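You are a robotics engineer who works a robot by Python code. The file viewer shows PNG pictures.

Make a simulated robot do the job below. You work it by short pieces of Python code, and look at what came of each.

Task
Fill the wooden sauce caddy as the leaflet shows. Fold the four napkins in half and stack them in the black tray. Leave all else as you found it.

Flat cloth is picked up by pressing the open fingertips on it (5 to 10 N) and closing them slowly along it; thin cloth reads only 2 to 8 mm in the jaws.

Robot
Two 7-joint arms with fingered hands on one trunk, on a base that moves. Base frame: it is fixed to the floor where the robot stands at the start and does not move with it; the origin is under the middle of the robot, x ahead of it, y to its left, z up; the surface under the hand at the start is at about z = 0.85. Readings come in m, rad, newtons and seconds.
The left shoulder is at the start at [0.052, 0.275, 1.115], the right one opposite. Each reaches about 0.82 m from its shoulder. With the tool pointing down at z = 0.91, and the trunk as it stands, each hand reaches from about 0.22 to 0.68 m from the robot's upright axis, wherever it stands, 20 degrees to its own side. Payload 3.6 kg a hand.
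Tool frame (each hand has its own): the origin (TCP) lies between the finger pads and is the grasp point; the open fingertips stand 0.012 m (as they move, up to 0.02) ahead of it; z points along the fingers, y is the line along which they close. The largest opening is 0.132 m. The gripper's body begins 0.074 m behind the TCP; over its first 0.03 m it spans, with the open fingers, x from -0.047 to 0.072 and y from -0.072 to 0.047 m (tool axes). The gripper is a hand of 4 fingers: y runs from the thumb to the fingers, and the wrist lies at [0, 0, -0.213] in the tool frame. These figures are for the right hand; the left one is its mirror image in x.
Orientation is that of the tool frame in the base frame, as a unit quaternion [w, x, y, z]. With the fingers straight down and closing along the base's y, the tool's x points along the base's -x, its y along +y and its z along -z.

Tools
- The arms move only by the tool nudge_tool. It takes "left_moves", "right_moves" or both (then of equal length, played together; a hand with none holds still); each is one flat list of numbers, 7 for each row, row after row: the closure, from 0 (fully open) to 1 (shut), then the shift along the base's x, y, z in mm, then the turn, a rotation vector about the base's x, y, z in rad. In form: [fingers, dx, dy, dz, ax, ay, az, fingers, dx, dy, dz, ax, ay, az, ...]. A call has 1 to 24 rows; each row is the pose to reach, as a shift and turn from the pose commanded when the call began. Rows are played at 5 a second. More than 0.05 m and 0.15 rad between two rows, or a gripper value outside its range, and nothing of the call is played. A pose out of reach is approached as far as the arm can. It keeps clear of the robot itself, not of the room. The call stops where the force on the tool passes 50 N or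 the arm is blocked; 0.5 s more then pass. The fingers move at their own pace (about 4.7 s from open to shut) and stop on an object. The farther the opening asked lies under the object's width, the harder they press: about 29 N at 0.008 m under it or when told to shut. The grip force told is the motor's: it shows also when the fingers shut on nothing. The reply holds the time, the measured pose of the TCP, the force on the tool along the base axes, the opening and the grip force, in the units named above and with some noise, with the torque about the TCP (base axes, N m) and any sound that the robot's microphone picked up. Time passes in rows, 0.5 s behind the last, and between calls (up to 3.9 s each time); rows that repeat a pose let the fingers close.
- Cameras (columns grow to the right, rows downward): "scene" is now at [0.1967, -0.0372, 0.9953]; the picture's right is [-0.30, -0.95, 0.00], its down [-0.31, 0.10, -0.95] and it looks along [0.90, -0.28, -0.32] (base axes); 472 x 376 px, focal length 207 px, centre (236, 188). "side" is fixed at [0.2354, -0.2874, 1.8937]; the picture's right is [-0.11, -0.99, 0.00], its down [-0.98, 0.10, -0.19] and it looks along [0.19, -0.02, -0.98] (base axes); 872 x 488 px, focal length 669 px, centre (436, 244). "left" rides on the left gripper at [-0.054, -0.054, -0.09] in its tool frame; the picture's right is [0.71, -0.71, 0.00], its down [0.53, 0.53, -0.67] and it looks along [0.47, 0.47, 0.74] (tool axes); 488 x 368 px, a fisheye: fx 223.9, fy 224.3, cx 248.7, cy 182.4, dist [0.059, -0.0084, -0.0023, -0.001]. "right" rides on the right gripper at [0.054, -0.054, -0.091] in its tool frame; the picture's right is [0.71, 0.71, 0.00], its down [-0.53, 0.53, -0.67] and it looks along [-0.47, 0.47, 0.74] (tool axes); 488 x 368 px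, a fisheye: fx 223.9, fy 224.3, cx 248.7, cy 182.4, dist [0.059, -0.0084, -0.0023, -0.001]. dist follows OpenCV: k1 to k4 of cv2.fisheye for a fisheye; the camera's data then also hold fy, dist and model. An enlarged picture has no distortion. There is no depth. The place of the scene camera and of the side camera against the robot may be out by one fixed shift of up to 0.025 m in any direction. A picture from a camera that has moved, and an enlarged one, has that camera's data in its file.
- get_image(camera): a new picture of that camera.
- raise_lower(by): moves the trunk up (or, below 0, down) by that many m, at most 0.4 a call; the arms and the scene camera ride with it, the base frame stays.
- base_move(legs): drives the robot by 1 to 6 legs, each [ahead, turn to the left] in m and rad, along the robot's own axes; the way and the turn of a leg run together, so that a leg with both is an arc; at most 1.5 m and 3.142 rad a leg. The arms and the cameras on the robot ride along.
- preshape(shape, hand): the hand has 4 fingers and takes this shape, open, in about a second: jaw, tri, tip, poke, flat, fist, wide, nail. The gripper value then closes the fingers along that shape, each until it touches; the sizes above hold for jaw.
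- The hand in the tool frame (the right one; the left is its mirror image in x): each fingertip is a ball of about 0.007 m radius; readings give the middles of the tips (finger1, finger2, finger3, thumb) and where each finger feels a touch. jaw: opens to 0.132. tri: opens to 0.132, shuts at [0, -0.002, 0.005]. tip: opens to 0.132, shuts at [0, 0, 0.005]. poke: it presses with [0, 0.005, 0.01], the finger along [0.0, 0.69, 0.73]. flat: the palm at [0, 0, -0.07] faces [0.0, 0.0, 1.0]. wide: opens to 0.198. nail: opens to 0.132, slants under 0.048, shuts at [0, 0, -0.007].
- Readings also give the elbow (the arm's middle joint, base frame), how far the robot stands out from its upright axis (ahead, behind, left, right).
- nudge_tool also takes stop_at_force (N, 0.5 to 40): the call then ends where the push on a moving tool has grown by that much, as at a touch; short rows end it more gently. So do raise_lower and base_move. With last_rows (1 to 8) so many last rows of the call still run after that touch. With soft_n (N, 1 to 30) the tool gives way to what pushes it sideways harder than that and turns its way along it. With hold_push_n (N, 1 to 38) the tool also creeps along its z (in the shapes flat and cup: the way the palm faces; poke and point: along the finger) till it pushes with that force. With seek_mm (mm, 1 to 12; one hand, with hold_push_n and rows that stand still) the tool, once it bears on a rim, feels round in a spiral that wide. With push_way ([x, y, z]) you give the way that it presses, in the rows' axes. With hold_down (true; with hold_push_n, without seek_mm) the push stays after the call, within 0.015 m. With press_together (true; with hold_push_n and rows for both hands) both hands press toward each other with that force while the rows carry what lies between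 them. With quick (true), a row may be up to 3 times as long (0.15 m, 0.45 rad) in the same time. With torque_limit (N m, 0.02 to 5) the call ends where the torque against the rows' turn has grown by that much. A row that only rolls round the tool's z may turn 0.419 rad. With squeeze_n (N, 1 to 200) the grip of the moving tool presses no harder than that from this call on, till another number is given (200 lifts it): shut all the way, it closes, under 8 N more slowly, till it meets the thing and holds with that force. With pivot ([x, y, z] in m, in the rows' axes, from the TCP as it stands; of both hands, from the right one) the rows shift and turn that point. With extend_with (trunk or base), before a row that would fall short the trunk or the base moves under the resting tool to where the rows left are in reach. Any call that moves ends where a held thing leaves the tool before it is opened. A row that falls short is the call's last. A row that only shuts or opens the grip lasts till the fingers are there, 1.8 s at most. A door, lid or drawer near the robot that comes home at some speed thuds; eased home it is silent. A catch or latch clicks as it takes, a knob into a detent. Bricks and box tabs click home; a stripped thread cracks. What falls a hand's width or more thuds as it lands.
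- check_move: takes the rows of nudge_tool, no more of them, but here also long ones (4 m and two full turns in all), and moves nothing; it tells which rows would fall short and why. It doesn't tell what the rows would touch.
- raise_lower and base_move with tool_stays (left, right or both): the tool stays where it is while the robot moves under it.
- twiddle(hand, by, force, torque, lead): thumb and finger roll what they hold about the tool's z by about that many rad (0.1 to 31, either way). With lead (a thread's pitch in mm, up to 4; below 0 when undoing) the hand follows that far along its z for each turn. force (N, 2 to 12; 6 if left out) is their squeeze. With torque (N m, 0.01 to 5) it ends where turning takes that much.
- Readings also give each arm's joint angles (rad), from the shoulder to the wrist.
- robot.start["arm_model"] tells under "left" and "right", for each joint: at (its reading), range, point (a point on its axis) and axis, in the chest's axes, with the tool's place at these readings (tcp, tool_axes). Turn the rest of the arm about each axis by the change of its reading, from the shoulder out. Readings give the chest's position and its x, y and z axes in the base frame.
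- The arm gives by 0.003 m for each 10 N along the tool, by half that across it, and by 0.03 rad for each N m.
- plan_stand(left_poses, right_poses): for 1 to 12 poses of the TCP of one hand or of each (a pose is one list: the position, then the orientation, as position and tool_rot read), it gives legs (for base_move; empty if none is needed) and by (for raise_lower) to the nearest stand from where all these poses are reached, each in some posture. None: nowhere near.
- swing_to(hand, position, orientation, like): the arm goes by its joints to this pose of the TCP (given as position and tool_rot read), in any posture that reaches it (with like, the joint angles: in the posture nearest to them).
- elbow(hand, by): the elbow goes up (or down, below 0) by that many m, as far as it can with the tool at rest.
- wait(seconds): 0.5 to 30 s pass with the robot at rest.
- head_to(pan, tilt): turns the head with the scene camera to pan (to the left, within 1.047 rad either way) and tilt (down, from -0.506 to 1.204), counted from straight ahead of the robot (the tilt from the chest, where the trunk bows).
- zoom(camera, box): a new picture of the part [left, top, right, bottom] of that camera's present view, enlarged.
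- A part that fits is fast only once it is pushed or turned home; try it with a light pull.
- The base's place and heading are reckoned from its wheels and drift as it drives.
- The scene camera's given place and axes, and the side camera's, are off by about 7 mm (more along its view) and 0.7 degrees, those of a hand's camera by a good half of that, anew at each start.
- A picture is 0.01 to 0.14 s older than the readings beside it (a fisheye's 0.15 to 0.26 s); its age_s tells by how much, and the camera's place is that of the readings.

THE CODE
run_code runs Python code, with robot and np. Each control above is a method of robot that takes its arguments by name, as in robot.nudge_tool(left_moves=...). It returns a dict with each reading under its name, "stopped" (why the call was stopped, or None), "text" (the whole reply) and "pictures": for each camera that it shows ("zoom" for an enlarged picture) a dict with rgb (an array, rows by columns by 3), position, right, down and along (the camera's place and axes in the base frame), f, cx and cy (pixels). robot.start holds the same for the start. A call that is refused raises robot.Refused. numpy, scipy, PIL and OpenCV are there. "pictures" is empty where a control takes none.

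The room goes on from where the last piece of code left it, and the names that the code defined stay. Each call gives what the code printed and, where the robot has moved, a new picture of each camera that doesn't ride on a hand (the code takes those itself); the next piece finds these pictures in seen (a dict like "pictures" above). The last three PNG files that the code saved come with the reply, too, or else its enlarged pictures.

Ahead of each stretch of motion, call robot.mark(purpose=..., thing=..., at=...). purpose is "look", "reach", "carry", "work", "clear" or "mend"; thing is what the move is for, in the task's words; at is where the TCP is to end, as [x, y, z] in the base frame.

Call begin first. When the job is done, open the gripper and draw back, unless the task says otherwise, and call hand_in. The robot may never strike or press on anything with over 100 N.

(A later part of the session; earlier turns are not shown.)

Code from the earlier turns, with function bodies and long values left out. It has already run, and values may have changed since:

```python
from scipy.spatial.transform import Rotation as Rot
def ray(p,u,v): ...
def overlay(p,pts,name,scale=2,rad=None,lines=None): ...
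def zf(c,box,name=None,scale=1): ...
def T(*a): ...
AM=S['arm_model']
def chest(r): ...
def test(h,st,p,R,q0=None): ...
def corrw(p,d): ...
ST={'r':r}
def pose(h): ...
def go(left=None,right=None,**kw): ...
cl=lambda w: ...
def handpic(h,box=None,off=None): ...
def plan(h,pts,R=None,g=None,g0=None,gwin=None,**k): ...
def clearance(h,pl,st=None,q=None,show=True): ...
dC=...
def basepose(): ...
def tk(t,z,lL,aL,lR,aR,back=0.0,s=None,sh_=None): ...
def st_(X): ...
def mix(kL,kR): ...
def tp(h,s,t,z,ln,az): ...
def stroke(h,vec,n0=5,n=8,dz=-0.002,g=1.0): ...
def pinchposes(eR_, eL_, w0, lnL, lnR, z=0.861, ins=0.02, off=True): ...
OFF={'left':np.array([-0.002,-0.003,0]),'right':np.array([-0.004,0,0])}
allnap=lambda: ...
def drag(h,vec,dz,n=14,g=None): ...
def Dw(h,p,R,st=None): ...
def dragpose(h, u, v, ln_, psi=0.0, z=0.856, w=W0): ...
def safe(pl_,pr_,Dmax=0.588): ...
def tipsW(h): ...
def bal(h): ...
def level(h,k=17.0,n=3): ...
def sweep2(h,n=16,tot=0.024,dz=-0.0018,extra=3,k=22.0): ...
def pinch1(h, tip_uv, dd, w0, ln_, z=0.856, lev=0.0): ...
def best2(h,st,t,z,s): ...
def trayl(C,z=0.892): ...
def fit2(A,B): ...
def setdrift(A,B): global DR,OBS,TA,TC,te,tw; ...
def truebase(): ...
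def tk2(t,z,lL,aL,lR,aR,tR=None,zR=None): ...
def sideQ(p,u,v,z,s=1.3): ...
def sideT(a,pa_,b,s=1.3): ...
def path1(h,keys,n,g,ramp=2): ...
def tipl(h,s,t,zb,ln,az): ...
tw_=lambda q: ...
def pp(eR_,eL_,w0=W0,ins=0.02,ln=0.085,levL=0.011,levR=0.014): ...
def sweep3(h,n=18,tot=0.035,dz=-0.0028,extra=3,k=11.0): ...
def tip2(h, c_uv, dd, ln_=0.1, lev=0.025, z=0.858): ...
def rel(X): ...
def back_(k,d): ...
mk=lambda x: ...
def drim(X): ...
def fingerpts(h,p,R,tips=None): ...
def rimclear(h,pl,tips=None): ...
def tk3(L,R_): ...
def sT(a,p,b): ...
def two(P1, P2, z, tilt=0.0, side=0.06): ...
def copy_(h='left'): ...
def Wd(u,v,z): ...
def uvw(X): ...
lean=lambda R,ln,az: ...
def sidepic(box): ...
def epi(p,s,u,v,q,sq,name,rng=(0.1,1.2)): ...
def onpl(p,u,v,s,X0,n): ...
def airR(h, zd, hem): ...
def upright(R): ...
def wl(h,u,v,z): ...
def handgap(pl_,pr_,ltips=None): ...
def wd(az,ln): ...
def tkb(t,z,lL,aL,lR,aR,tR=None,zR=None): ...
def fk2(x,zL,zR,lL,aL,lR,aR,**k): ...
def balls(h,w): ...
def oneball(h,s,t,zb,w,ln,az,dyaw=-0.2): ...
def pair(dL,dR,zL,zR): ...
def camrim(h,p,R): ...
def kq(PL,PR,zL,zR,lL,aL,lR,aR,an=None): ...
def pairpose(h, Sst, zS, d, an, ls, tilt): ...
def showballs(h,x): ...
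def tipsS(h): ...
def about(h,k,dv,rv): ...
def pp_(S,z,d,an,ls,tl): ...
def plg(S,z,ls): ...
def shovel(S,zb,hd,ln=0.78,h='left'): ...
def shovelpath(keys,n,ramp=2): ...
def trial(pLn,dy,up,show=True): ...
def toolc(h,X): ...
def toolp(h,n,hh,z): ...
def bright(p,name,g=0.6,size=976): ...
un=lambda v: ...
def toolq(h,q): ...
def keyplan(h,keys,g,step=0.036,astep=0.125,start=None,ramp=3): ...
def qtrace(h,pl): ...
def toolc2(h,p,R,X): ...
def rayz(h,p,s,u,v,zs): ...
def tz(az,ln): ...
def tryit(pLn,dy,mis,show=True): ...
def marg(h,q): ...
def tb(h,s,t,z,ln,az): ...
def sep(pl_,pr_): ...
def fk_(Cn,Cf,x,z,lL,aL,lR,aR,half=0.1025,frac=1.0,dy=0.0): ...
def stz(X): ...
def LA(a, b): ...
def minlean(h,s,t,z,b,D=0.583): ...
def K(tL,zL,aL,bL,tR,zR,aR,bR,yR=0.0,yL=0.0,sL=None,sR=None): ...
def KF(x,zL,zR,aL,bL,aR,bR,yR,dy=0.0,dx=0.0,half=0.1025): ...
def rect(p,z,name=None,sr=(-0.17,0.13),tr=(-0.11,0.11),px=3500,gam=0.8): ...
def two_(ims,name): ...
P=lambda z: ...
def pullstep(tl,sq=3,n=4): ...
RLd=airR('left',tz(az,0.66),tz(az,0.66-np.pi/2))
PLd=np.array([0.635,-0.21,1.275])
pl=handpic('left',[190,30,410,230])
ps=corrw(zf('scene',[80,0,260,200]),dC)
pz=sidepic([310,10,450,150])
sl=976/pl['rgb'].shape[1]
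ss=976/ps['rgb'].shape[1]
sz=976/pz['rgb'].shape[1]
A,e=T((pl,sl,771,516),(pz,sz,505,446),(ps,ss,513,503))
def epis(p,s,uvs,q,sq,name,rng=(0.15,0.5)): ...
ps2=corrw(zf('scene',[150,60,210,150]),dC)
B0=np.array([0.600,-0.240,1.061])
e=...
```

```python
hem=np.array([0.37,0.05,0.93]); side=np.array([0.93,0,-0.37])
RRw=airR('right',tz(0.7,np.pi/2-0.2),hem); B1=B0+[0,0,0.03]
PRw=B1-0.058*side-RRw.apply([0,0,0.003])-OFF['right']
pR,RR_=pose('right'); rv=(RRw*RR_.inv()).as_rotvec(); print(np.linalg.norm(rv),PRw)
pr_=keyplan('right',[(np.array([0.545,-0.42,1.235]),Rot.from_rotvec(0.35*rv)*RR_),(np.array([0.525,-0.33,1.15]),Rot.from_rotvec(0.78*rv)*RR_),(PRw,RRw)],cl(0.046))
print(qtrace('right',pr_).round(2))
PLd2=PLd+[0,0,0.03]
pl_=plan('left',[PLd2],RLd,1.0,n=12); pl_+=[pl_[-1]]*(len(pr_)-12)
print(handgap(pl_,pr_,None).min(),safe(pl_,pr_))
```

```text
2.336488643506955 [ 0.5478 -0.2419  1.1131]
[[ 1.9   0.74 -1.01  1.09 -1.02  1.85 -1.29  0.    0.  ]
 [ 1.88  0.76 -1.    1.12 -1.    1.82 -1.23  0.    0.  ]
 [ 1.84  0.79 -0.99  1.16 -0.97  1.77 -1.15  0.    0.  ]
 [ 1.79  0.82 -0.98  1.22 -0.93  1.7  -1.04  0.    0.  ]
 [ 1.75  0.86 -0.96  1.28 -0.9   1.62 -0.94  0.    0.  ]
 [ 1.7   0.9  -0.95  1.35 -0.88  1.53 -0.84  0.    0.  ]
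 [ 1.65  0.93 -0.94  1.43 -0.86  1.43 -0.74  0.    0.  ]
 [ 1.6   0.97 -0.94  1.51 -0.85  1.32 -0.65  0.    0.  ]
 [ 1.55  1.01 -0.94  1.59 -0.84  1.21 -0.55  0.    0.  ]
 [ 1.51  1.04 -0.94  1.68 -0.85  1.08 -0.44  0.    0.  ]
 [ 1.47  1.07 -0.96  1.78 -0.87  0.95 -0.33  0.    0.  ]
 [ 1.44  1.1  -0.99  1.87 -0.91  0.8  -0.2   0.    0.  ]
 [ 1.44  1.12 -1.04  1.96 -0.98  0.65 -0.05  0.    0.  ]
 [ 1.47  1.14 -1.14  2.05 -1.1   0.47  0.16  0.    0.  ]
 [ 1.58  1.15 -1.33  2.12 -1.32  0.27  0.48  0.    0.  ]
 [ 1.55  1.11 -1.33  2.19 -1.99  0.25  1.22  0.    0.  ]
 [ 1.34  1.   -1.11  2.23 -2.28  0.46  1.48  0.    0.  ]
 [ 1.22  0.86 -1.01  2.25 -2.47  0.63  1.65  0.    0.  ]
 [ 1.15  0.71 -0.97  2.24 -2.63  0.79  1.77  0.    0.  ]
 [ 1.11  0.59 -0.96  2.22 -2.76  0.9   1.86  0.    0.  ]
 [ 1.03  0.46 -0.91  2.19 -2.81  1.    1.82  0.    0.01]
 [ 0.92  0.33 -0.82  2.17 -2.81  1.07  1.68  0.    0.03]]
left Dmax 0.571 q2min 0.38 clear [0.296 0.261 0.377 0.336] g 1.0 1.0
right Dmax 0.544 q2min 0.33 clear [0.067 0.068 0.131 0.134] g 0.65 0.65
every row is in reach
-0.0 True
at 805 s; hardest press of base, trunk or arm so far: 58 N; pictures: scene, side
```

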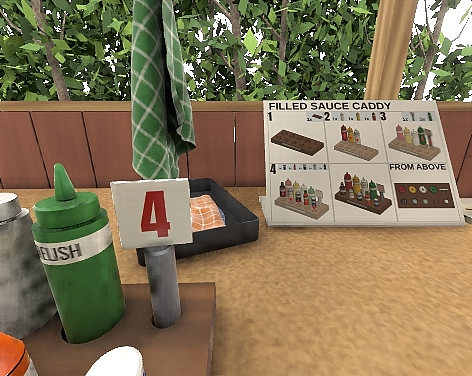

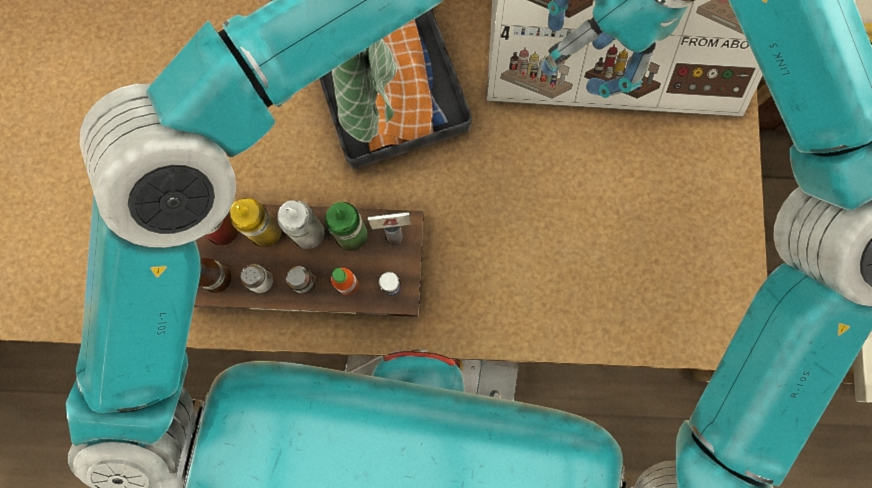

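```python
print(handgap(pl_,pr_,None))
pl=handpic('left',[190,30,410,230]); bright(pl,'a.png',0.6)
ps=corrw(zf('scene',[80,0,260,200]),dC); bright(ps,'c.png',0.7)
pz=sidepic([310,10,450,150]); bright(pz,'b.png',0.8,976)
```

```text
[-0.     0.007  0.02   0.034  0.05   0.065  0.081  0.098  0.115  0.13   0.134  0.138  0.142  0.146  0.147  0.148  0.15   0.151  0.15   0.15   0.15
  0.15 ]
at 805 s; hardest press of base, trunk or arm so far: 58 N; pictures: a.png, c.png, b.png
```

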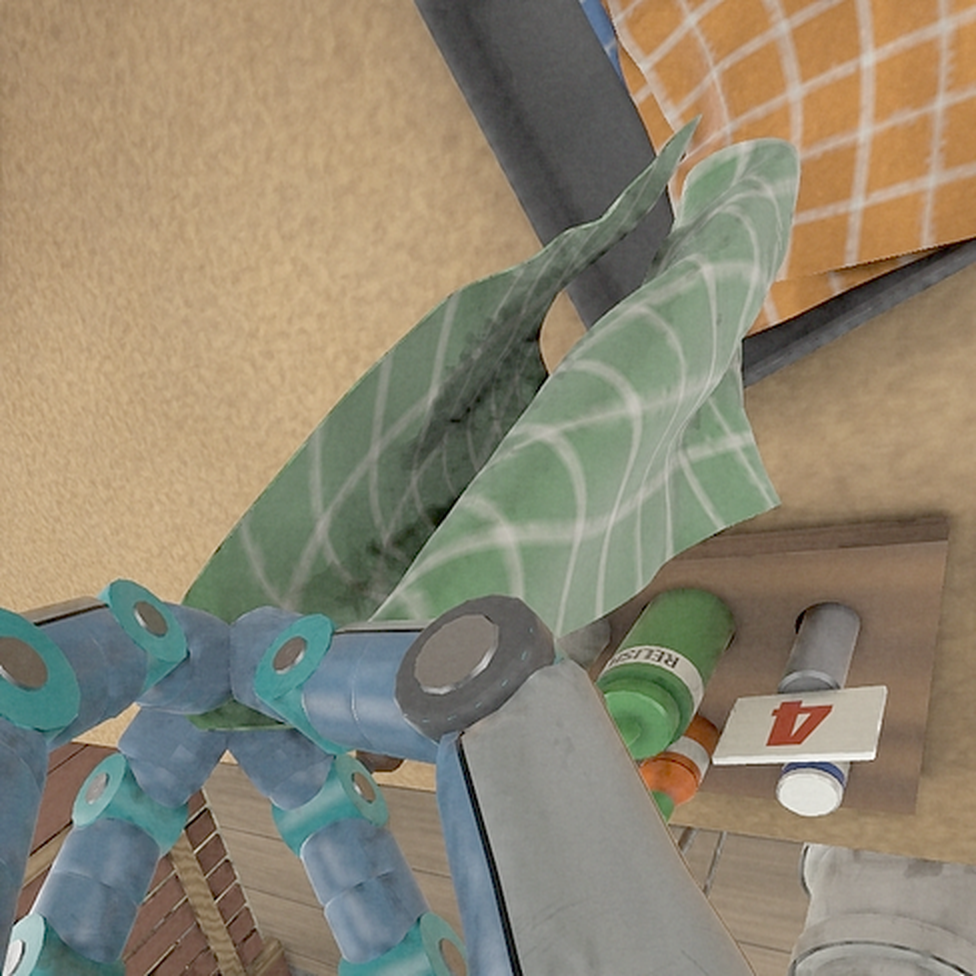

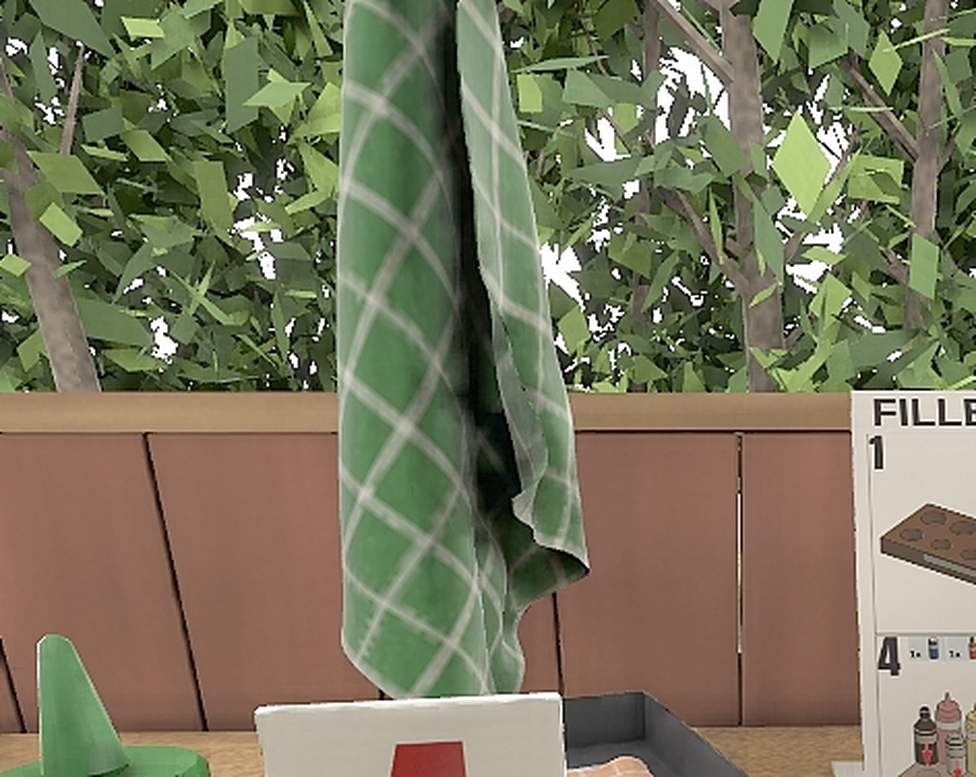

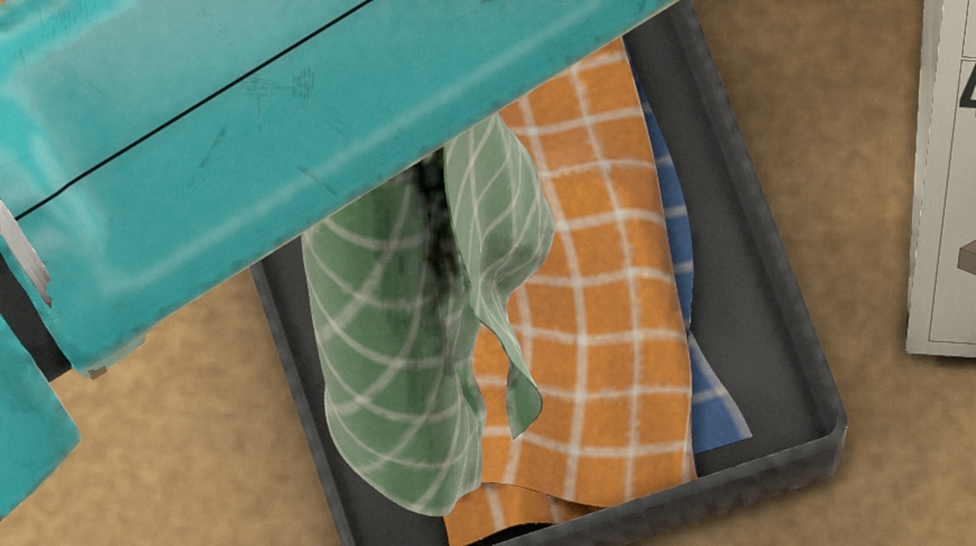

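```python
best=None
for ex in(0,0.2,0.35,0.5):
  for ax in([0,0,-1],[0,0,1],[0,1,0],[0.5,0.5,-0.7]):
    ax=np.array(ax)/np.linalg.norm(ax)
    p_=keyplan('right',[(np.array([0.545,-0.43,1.235]),Rot.from_rotvec(ax*ex*0.6)*Rot.from_rotvec(0.35*rv)*RR_),(np.array([0.53,-0.345,1.15]),Rot.from_rotvec(ax*ex)*Rot.from_rotvec(0.75*rv)*RR_),(PRw,RRw)],cl(0.046))
    Q=qtrace('right',p_); print(ex,ax.round(1),len(p_),Q[:,5].min().round(2),np.abs(np.diff(Q[:,:7],axis=0)).max().round(2),Q[:,3].max().round(2),Q[:,7:].max(0).round(3),Q[-1,:7].round(2))
```

```text
0 [ 0.  0. -1.] 22 0.22 0.76 2.23 [0.005 0.027] [ 0.92  0.33 -0.82  2.17 -2.81  1.07  1.68]
0 [0. 0. 1.] 22 0.22 0.76 2.23 [0.005 0.027] [ 0.92  0.33 -0.82  2.17 -2.81  1.07  1.68]
0 [0. 1. 0.] 22 0.22 0.76 2.23 [0.005 0.027] [ 0.92  0.33 -0.82  2.17 -2.81  1.07  1.68]
0 [ 0.5  0.5 -0.7] 22 0.22 0.76 2.23 [0.005 0.027] [ 0.92  0.33 -0.82  2.17 -2.81  1.07  1.68]
0.2 [ 0.  0. -1.] 22 0.35 0.48 2.3 [0.005 0.028] [ 0.92  0.33 -0.82  2.17 -2.81  1.06  1.69]
0.2 [0. 0. 1.] 22 -0.94 0.38 2.2 [0.    0.001] [ 2.15  0.55 -2.03  2.18 -0.18 -0.94  0.31]
0.2 [0. 1. 0.] 22 -0.99 0.7 2.2 [0.    0.001] [ 2.34  0.44 -2.21  2.17 -0.25 -0.99  0.6 ]
0.2 [ 0.5  0.5 -0.7] 22 0.15 0.73 2.25 [0.005 0.029] [ 0.93  0.34 -0.83  2.17 -2.81  1.06  1.7 ]
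0.35 [ 0.  0. -1.] 23 0.49 0.44 2.34 [0.005 0.027] [ 0.92  0.33 -0.82  2.17 -2.81  1.07  1.68]
0.35 [0. 0. 1.] 22 -0.92 0.35 2.19 [0.    0.001] [ 2.09  0.58 -1.97  2.18 -0.16 -0.92  0.22]
0.35 [0. 1. 0.] 23 -1.01 0.49 2.19 [0.    0.001] [ 2.4   0.38 -2.27  2.17 -0.27 -1.01  0.71]
0.35 [ 0.5  0.5 -0.7] 23 0.13 0.78 2.29 [0.005 0.029] [ 0.93  0.34 -0.83  2.17 -2.81  1.06  1.7 ]
0.5 [ 0.  0. -1.] 24 0.59 0.37 2.39 [0.004 0.024] [ 0.9   0.31 -0.8   2.17 -2.81  1.07  1.65]
0.5 [0. 0. 1.] 23 -0.92 0.29 2.19 [0.    0.001] [ 2.05  0.6  -1.93  2.18 -0.14 -0.92  0.16]
0.5 [0. 1. 0.] 24 -1.03 0.5 2.18 [0.    0.001] [ 2.44  0.35 -2.31  2.17 -0.28 -1.03  0.77]
0.5 [ 0.5  0.5 -0.7] 24 0.24 0.85 2.32 [0.005 0.028] [ 0.93  0.33 -0.82  2.17 -2.81  1.06  1.69]
at 805 s; hardest press of base, trunk or arm so far: 58 N; pictures: none, as the robot has not moved
```

```python
ex=0.45; ax=np.array([0,0,-1.])
pr_=keyplan('right',[(np.array([0.55,-0.435,1.235]),Rot.from_rotvec(ax*ex*0.6)*Rot.from_rotvec(0.35*rv)*RR_),(np.array([0.538,-0.35,1.15]),Rot.from_rotvec(ax*ex)*Rot.from_rotvec(0.75*rv)*RR_),(PRw,RRw)],cl(0.046))
pl_=plan('left',[PLd2],RLd,1.0,n=12); pl_+=[pl_[-1]]*(len(pr_)-12)
print(len(pr_),handgap(pl_,pr_,None)[:4])
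if safe(pl_,pr_):
    robot.mark(purpose='reach',thing='green napkin',at=list(map(float,PRw)))
    r=go(pl_,pr_)
    pl=handpic('left',[190,30,410,230]); bright(pl,'a.png',0.6)
    pr=handpic('right'); bright(pr,'c.png',0.6)
    pz=sidepic([310,10,450,150]); bright(pz,'b.png',0.8,976)
```

```text
23 [-0.001  0.006  0.017  0.032]
left Dmax 0.571 q2min 0.38 clear [0.296 0.261 0.377 0.336] g 1.0 1.0
right Dmax 0.543 q2min 0.32 clear [0.067 0.068 0.131 0.134] g 0.65 0.65
every row is in reach
left t 809.7 pos [0.6351, -0.21, 1.3047] zdir [ 0.289  0.536 -0.793] yaw 0.405 F [0.1, 0.2, 0.4] w 0.0083 grip 24.7 q [2.433, 0.386, -2.021, 0.859, -1.114, 1.955, -0.447]
right t 809.7 pos [0.5472, -0.2421, 1.1135] zdir [ 0.751  0.63  -0.198] yaw 0.828 F [-0.7, 0.6, -1.0] w 0.0466 grip 0.1 q [1.021, 0.415, -0.906, 2.176, -2.857, 1.035, 1.843]
left joints allow a turn about the tool's z of: [2.443, -3.491]
right joints allow a turn about the tool's z of: [1.571, -4.887]
hardest press of base, trunk or arm so far: 58 N
stops so far: 2
at 810 s; hardest press of base, trunk or arm so far: 58 N; pictures: scene, side, a.png, c.png, b.png
```

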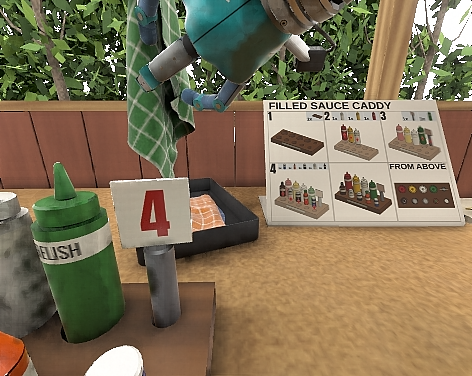

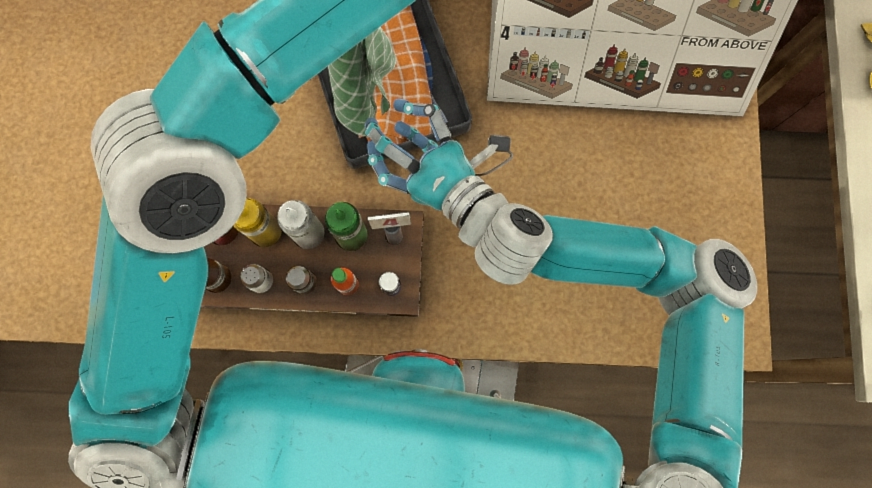

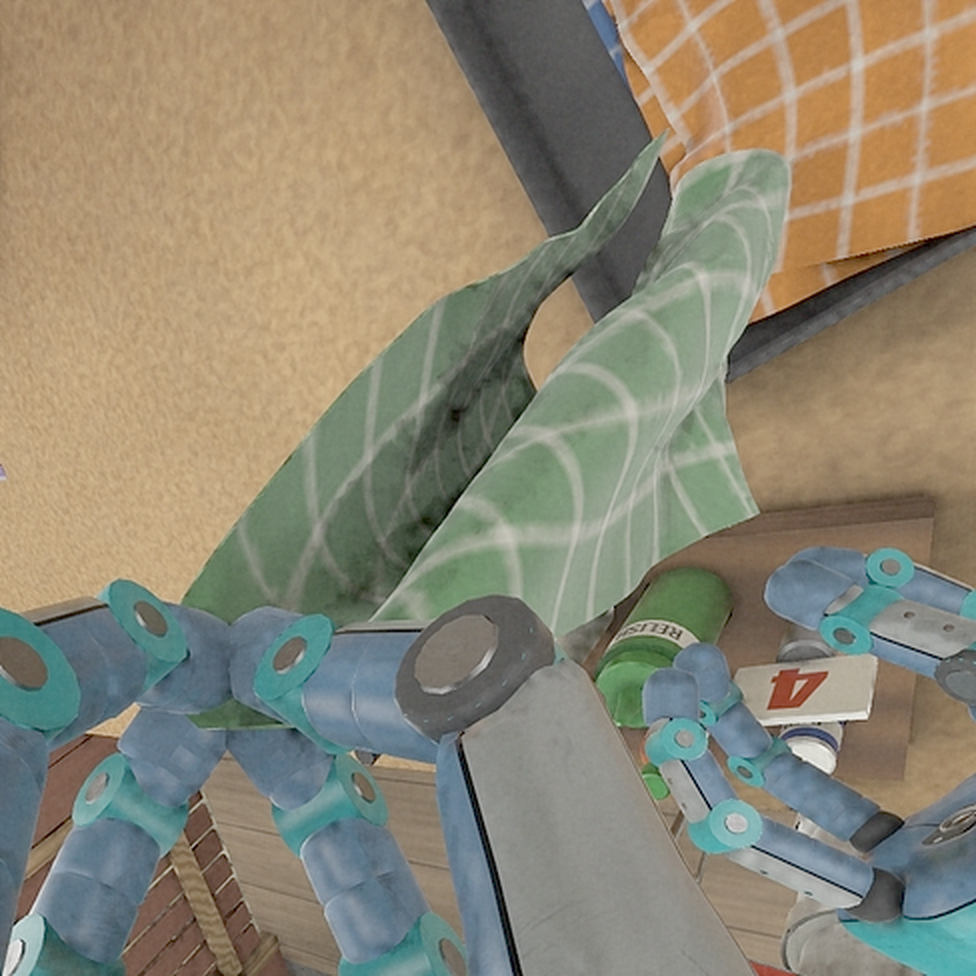

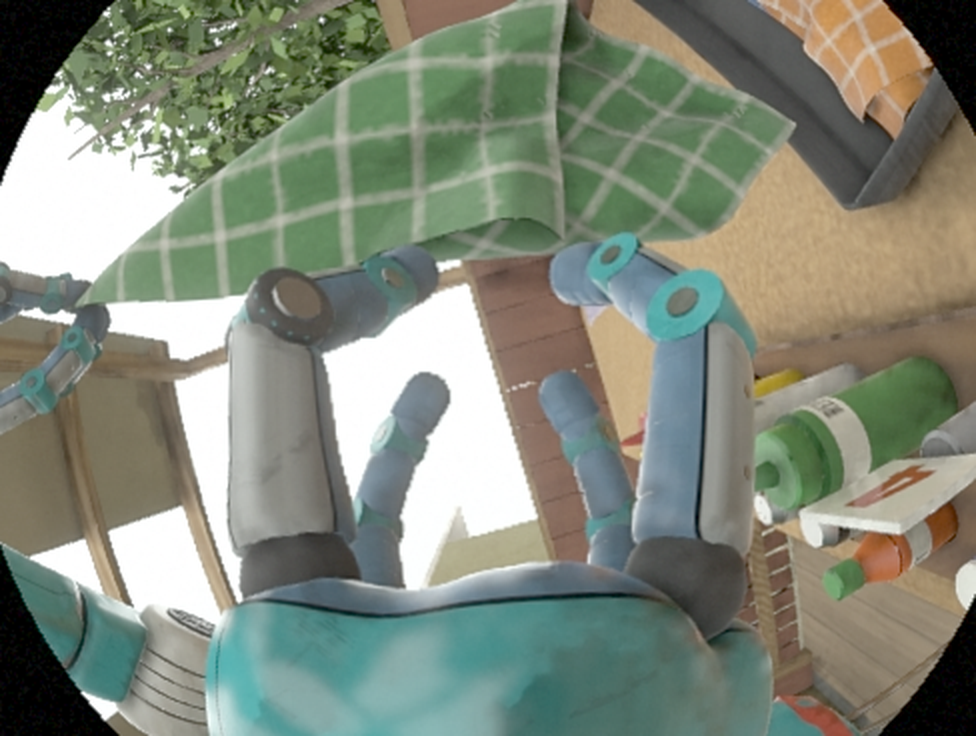

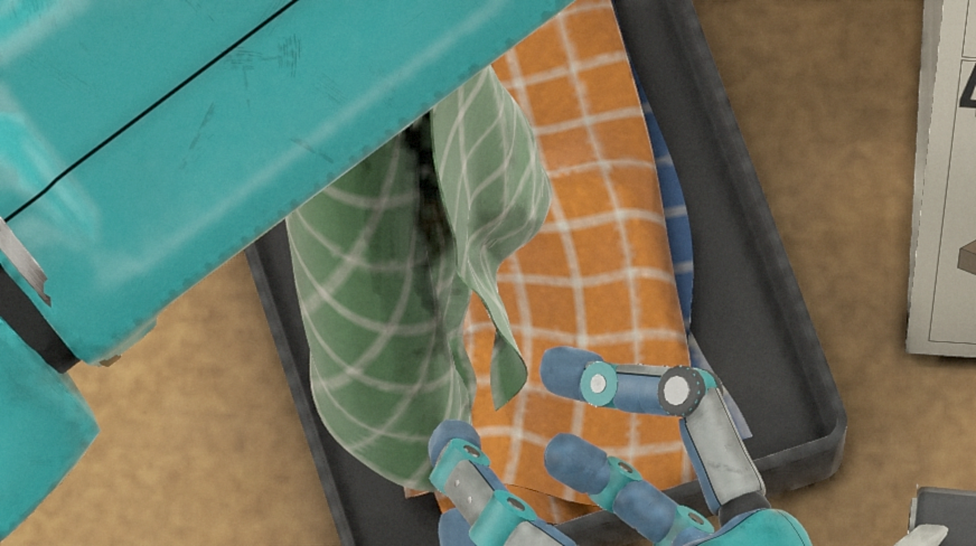

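```python
pl=handpic('left',[300,90,440,210]); bright(pl,'a.png',0.6)
pr=handpic('right',[170,30,340,200]); bright(pr,'c.png',0.6)
pz=sidepic([350,40,430,120]); bright(pz,'b.png',0.8,976)
print(pl['rgb'].shape,pr['rgb'].shape,pz['rgb'].shape)
```

```text
(488, 488, 3) (488, 488, 3) (488, 872, 3)
at 810 s; hardest press of base, trunk or arm so far: 58 N; pictures: a.png, c.png, b.png
```

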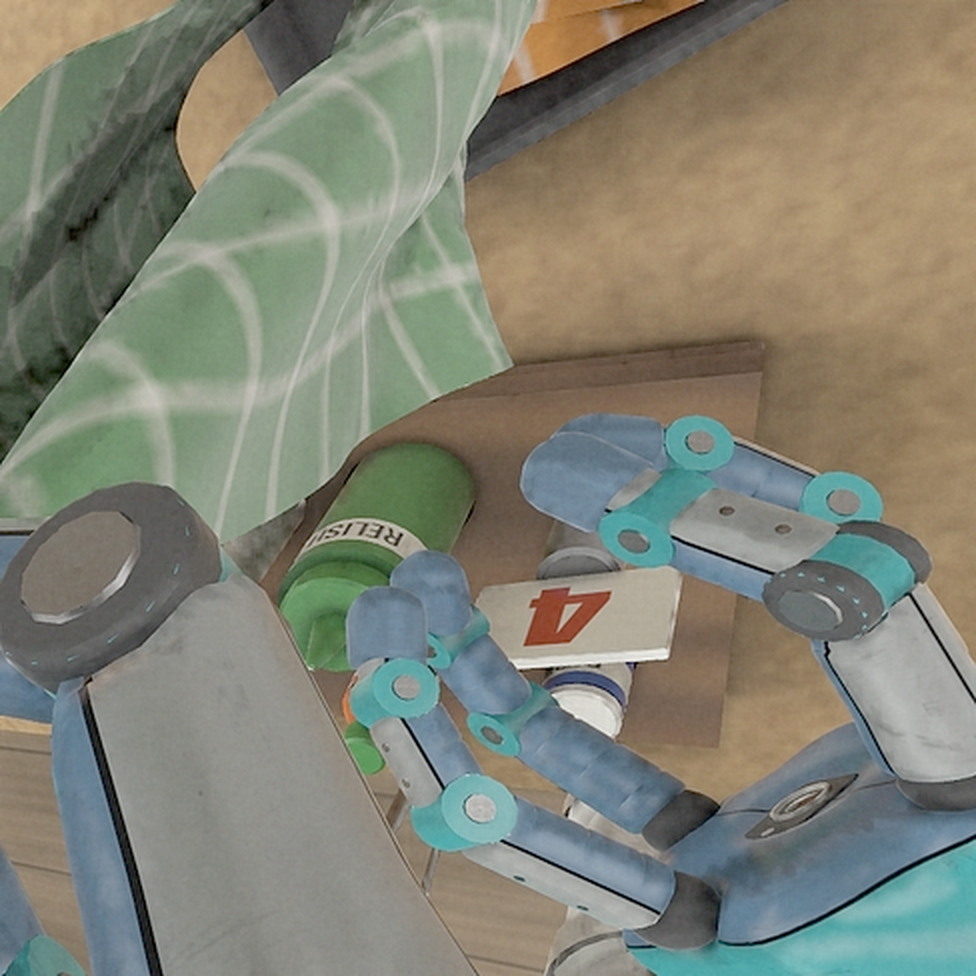

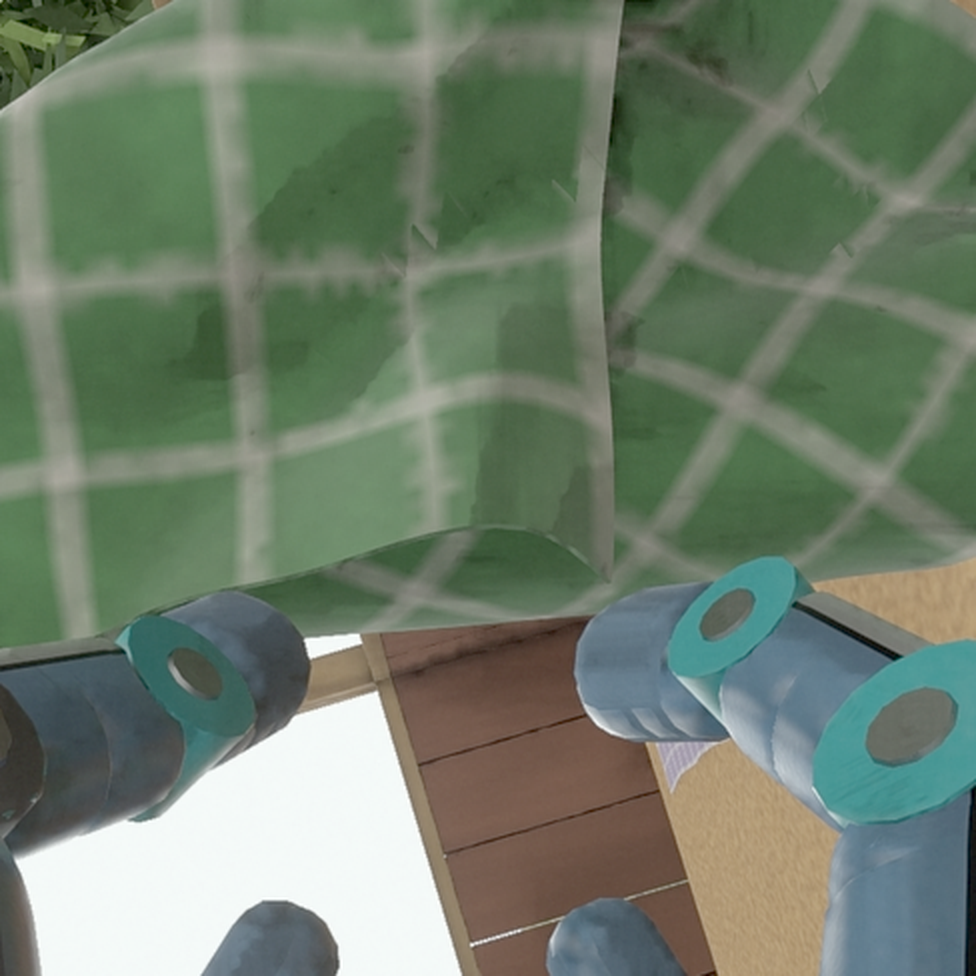

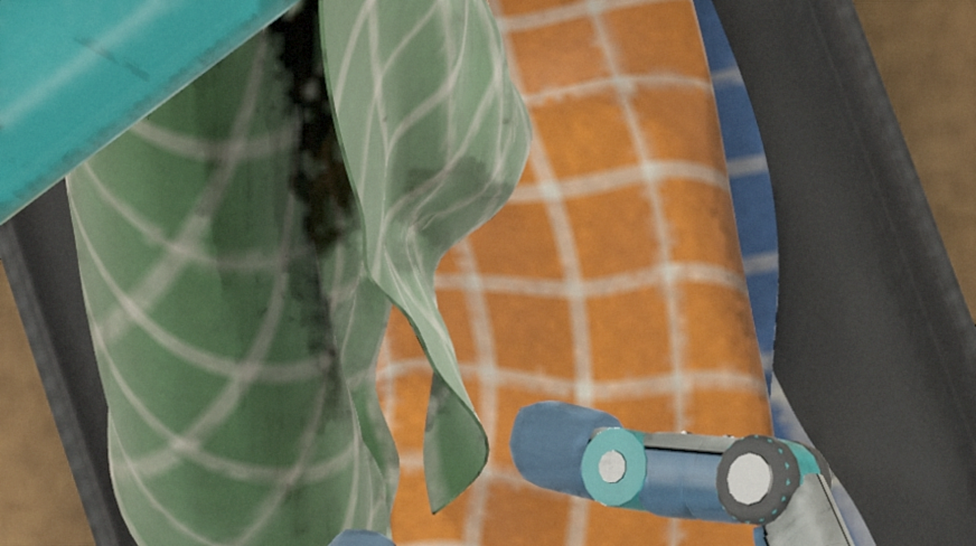

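```python
A,e=T((pl,2,513,365),(pr,2,610,580),(pz,sz,434,513)); print('A',A,e,toolc('right',A))
A2,e=T((pl,2,513,365),(pr,2,610,580)); print('A2',A2,e)
H1,e=T((pl,2,436,397),(pr,2,437,533)); print('hem1',H1,e,np.linalg.norm(H1-A),toolc('right',H1))
H2,e=T((pl,2,362,440),(pr,2,252,583)); print('hem2',H2,e,np.linalg.norm(H2-A),toolc('right',H2))
S1,e=T((pl,2,478,275),(pr,2,610,420)); print('side1',S1,e,np.linalg.norm(S1-A),toolc('right',S1))
G1,e=T((pl,2,385,298),(pr,2,425,400)); print('G11',G1,e,toolc('right',G1))
S2,e=T((pl,2,466,185),(pr,2,602,235)); print('side2',S2,e,np.linalg.norm(S2-A),toolc('right',S2))
for k,t in enumerate(ST['r']['right_fingertips']): print((pose('right')[0]+OFF['right']+pose('right')[1].apply(t)).round(4))
print(T((pl,2,555,475),(pr,2,245,655)),T((pl,2,385,622),(pr,2,272,960)),T((pl,2,430,585),(pr,2,610,955)))
```

```text
A [ 0.576  -0.2389  1.0832] [4.1 3.3 1.7] [0.023 0.02  0.033]
A2 [ 0.5756 -0.2405  1.0834] [3.6 3.6]
hem1 [ 0.5843 -0.2328  1.1035] [3.3 3.3] 0.022790130999970654 [ 0.019 -0.002  0.039]
hem2 [ 0.5875 -0.2247  1.1292] [4.7 4.7] 0.04949537158865576 [ 0.01  -0.027  0.041]
side1 [ 0.5973 -0.2349  1.076 ] [2.3 2.3] 0.022796571586329858 [0.034 0.021 0.053]
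G11 [ 0.6073 -0.2249  1.0988] [3.2 3.2] [ 0.028 -0.003  0.062]
side2 [ 0.6191 -0.2353  1.0705] [0.5 0.5] 0.04500614611547532 [0.049 0.02  0.07 ]
[ 0.5537 -0.2547  1.0885]
[ 0.5289 -0.2226  1.0963]
[ 0.5403 -0.2235  1.1366]
[ 0.5658 -0.2564  1.1284]
(array([ 0.5692, -0.255 ,  1.1274]), array([0.4, 0.4])) (array([ 0.5424, -0.2234,  1.1381]), array([0.3, 0.3])) (array([ 0.5302, -0.2226,  1.0961]), array([0.1, 0.1]))
at 810 s; hardest press of base, trunk or arm so far: 58 N; pictures: none, as the robot has not moved
```

```python
Bt=np.array([0.598,-0.233,1.095])
RRg=airR('right',tz(0.7,np.pi/2-0.2),[0.29,0.18,0.93]); print((RRg*RRw.inv()).magnitude())
PRg=Bt-RRg.apply([0,0,0.003])-OFF['right']
pr_=keyplan('right',[(PRg,RRg)],cl(0.046),step=0.012)
print(len(pr_),qtrace('right',pr_).round(2)[-1])
if safe(None,pr_):
    robot.mark(purpose='reach',thing='green napkin',at=list(map(float,PRg)))
    r=go(None,pr_)
    pl=handpic('left',[280,90,420,210]); bright(pl,'a.png',0.6)
    pr=handpic('right',[150,60,340,250]); bright(pr,'c.png',0.6)
    pz=sidepic([340,30,440,120]); bright(pz,'b.png',0.8,976)
```

```text
0.15243760604567413
8 [ 0.93  0.28 -0.8   1.95 -2.8   0.91  1.43  0.    0.  ]
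right Dmax 0.381 q2min 0.27 clear [0.066 0.068 0.131 0.104] g 0.65 0.65
every row is in reach
right t 811.7 pos [0.6002, -0.2339, 1.0957] zdir [ 0.75   0.631 -0.201] yaw 0.877 F [-0.6, 0.8, -1.1] w 0.0466 grip 0.0 q [1.087, 0.415, -0.969, 1.962, -2.85, 0.845, 1.717]
right joints allow a turn about the tool's z of: [1.745, -4.712]
hardest press of base, trunk or arm so far: 58 N
stops so far: 2
at 812 s; hardest press of base, trunk or arm so far: 58 N; pictures: scene, side, a.png, c.png, b.png
```

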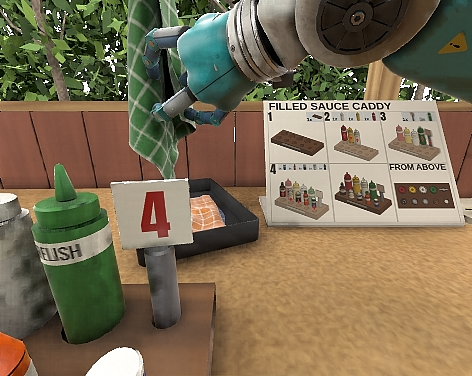

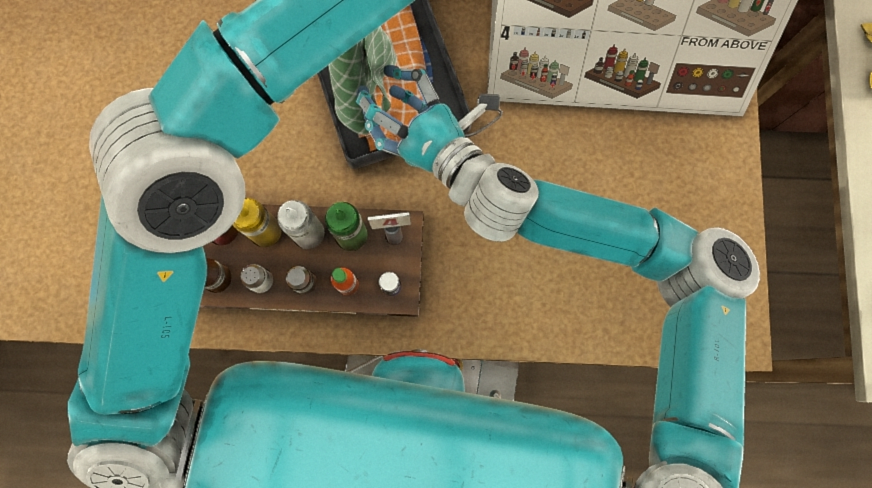

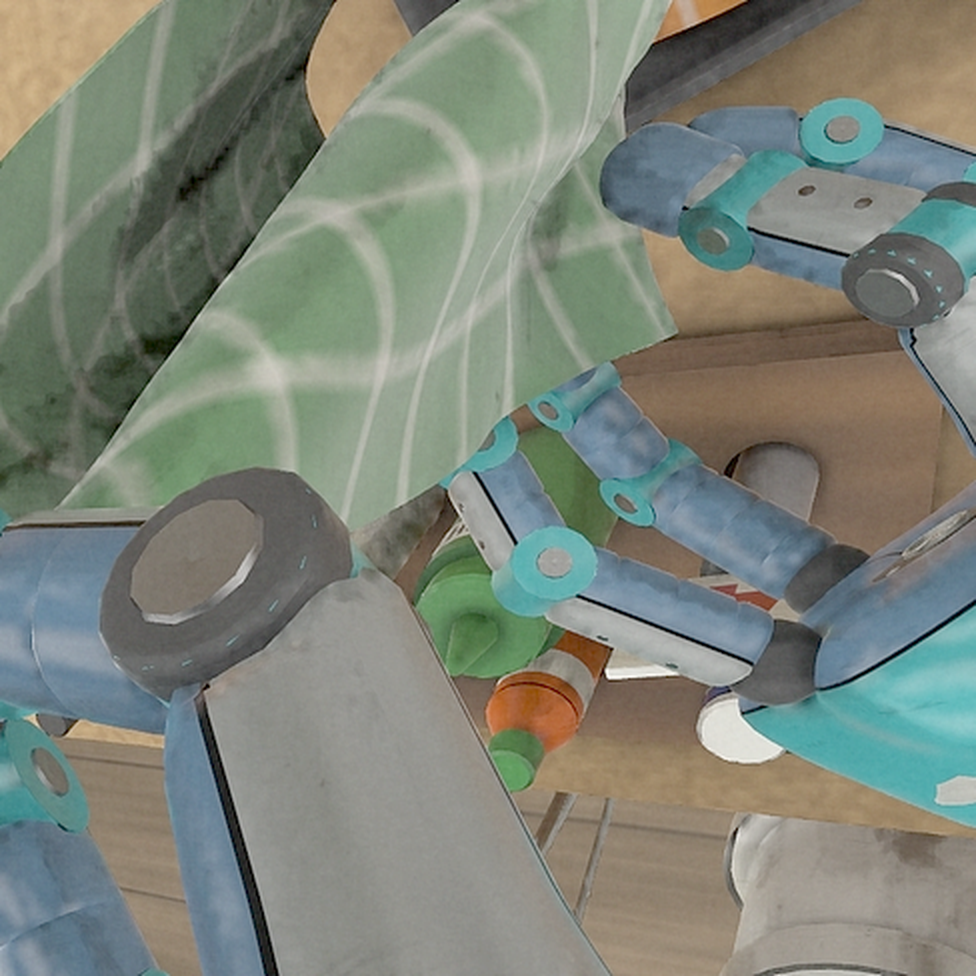

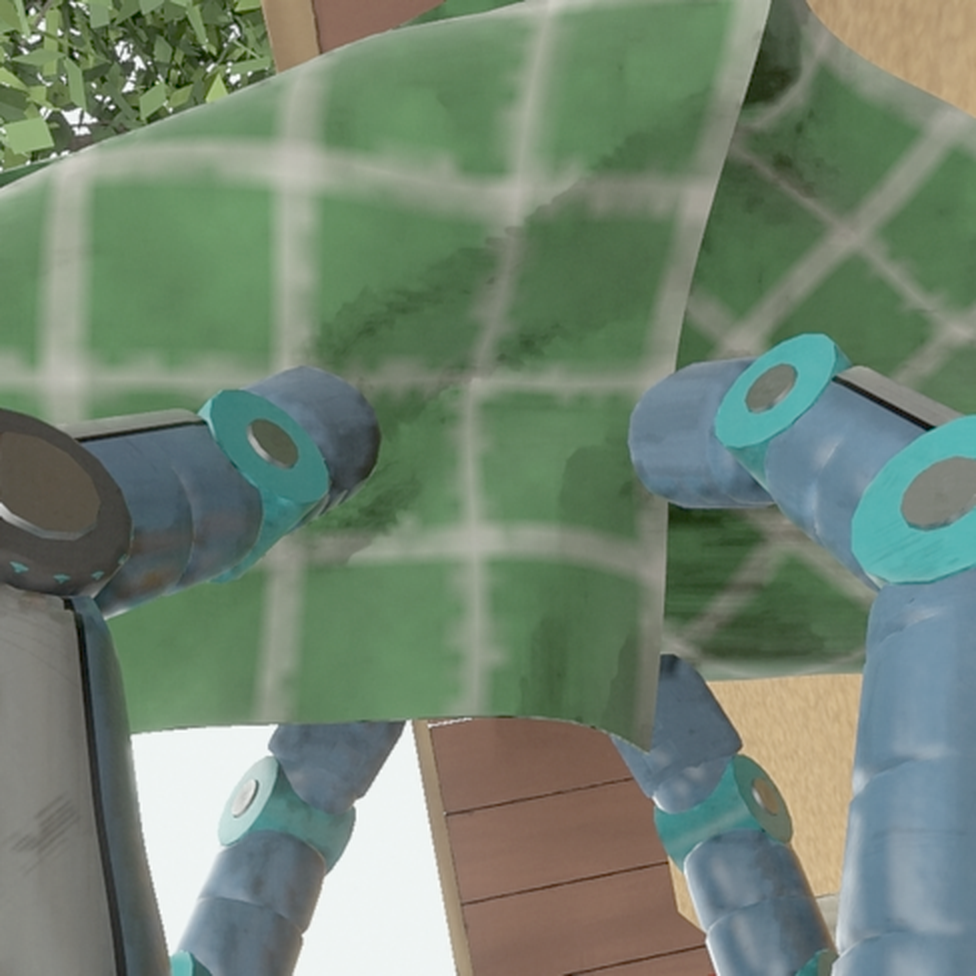

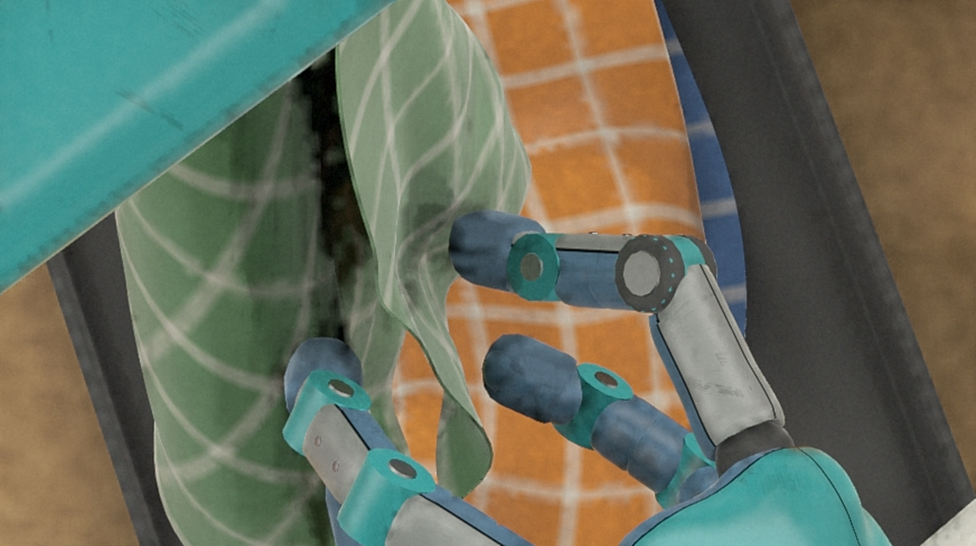

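```python
A,e=T((pl,2,678,333),(pr,2,650,752),(pz,sz,463,498)); print('A',A,e,toolc('right',A))
H1,e=T((pl,2,592,365),(pr,2,473,717)); print('hem1',H1,e,np.linalg.norm(H1-A),toolc('right',H1))
S1,e=T((pl,2,642,238),(pr,2,664,562)); print('side1',S1,e,np.linalg.norm(S1-A),toolc('right',S1))
G1,e=T((pl,2,533,268),(pr,2,475,540)); print('G11',G1,e,toolc('right',G1))
```

```text
A [ 0.5796 -0.2425  1.0837] [0.5 0.8 0.6] [-0.003  0.016 -0.015]
hem1 [ 0.5848 -0.2317  1.1023] [2.2 2.2] 0.022178687035372856 [-0.009 -0.005 -0.008]
side1 [ 0.5999 -0.2374  1.0763] [0.7 0.7] 0.022160409233269503 [0.006 0.019 0.004]
G11 [ 0.6069 -0.2235  1.0976] [3.5 3.5] [-0.001 -0.005  0.014]
at 812 s; hardest press of base, trunk or arm so far: 58 N; pictures: none, as the robot has not moved
```

```python
robot.mark(purpose='reach',thing='green napkin',at=list(map(float,PRg)))
pR,RR_=pose('right')
r=go(None,[(1.0,PRg+RRg.apply([0,0,0.001]),RRg)]*9,squeeze_n=25)
print(r['right_fingertips'])
pl=handpic('left',[280,90,420,210]); bright(pl,'a.png',0.6)
pr=handpic('right',[150,60,340,250]); bright(pr,'c.png',0.6)
pz=sidepic([340,30,440,120]); bright(pz,'b.png',0.8,976)
```

```text
right t 813.9 pos [0.6001, -0.2353, 1.0955] zdir [ 0.751  0.631 -0.193] yaw 0.872 F [-0.5, 0.8, -0.9] w 0.0 grip 8.5 q [1.082, 0.417, -0.969, 1.963, -2.859, 0.841, 1.716]
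right joints allow a turn about the tool's z of: [1.745, -4.712]
hardest press of base, trunk or arm so far: 58 N
stops so far: 2
[[0.0082, -0.0001, 0.01], [0.0001, 0.0092, 0.0079], [-0.0108, 0.0, 0.0079], [-0.0004, -0.006, 0.0092]]
at 815 s; hardest press of base, trunk or arm so far: 58 N; pictures: scene, side, a.png, c.png, b.png
```

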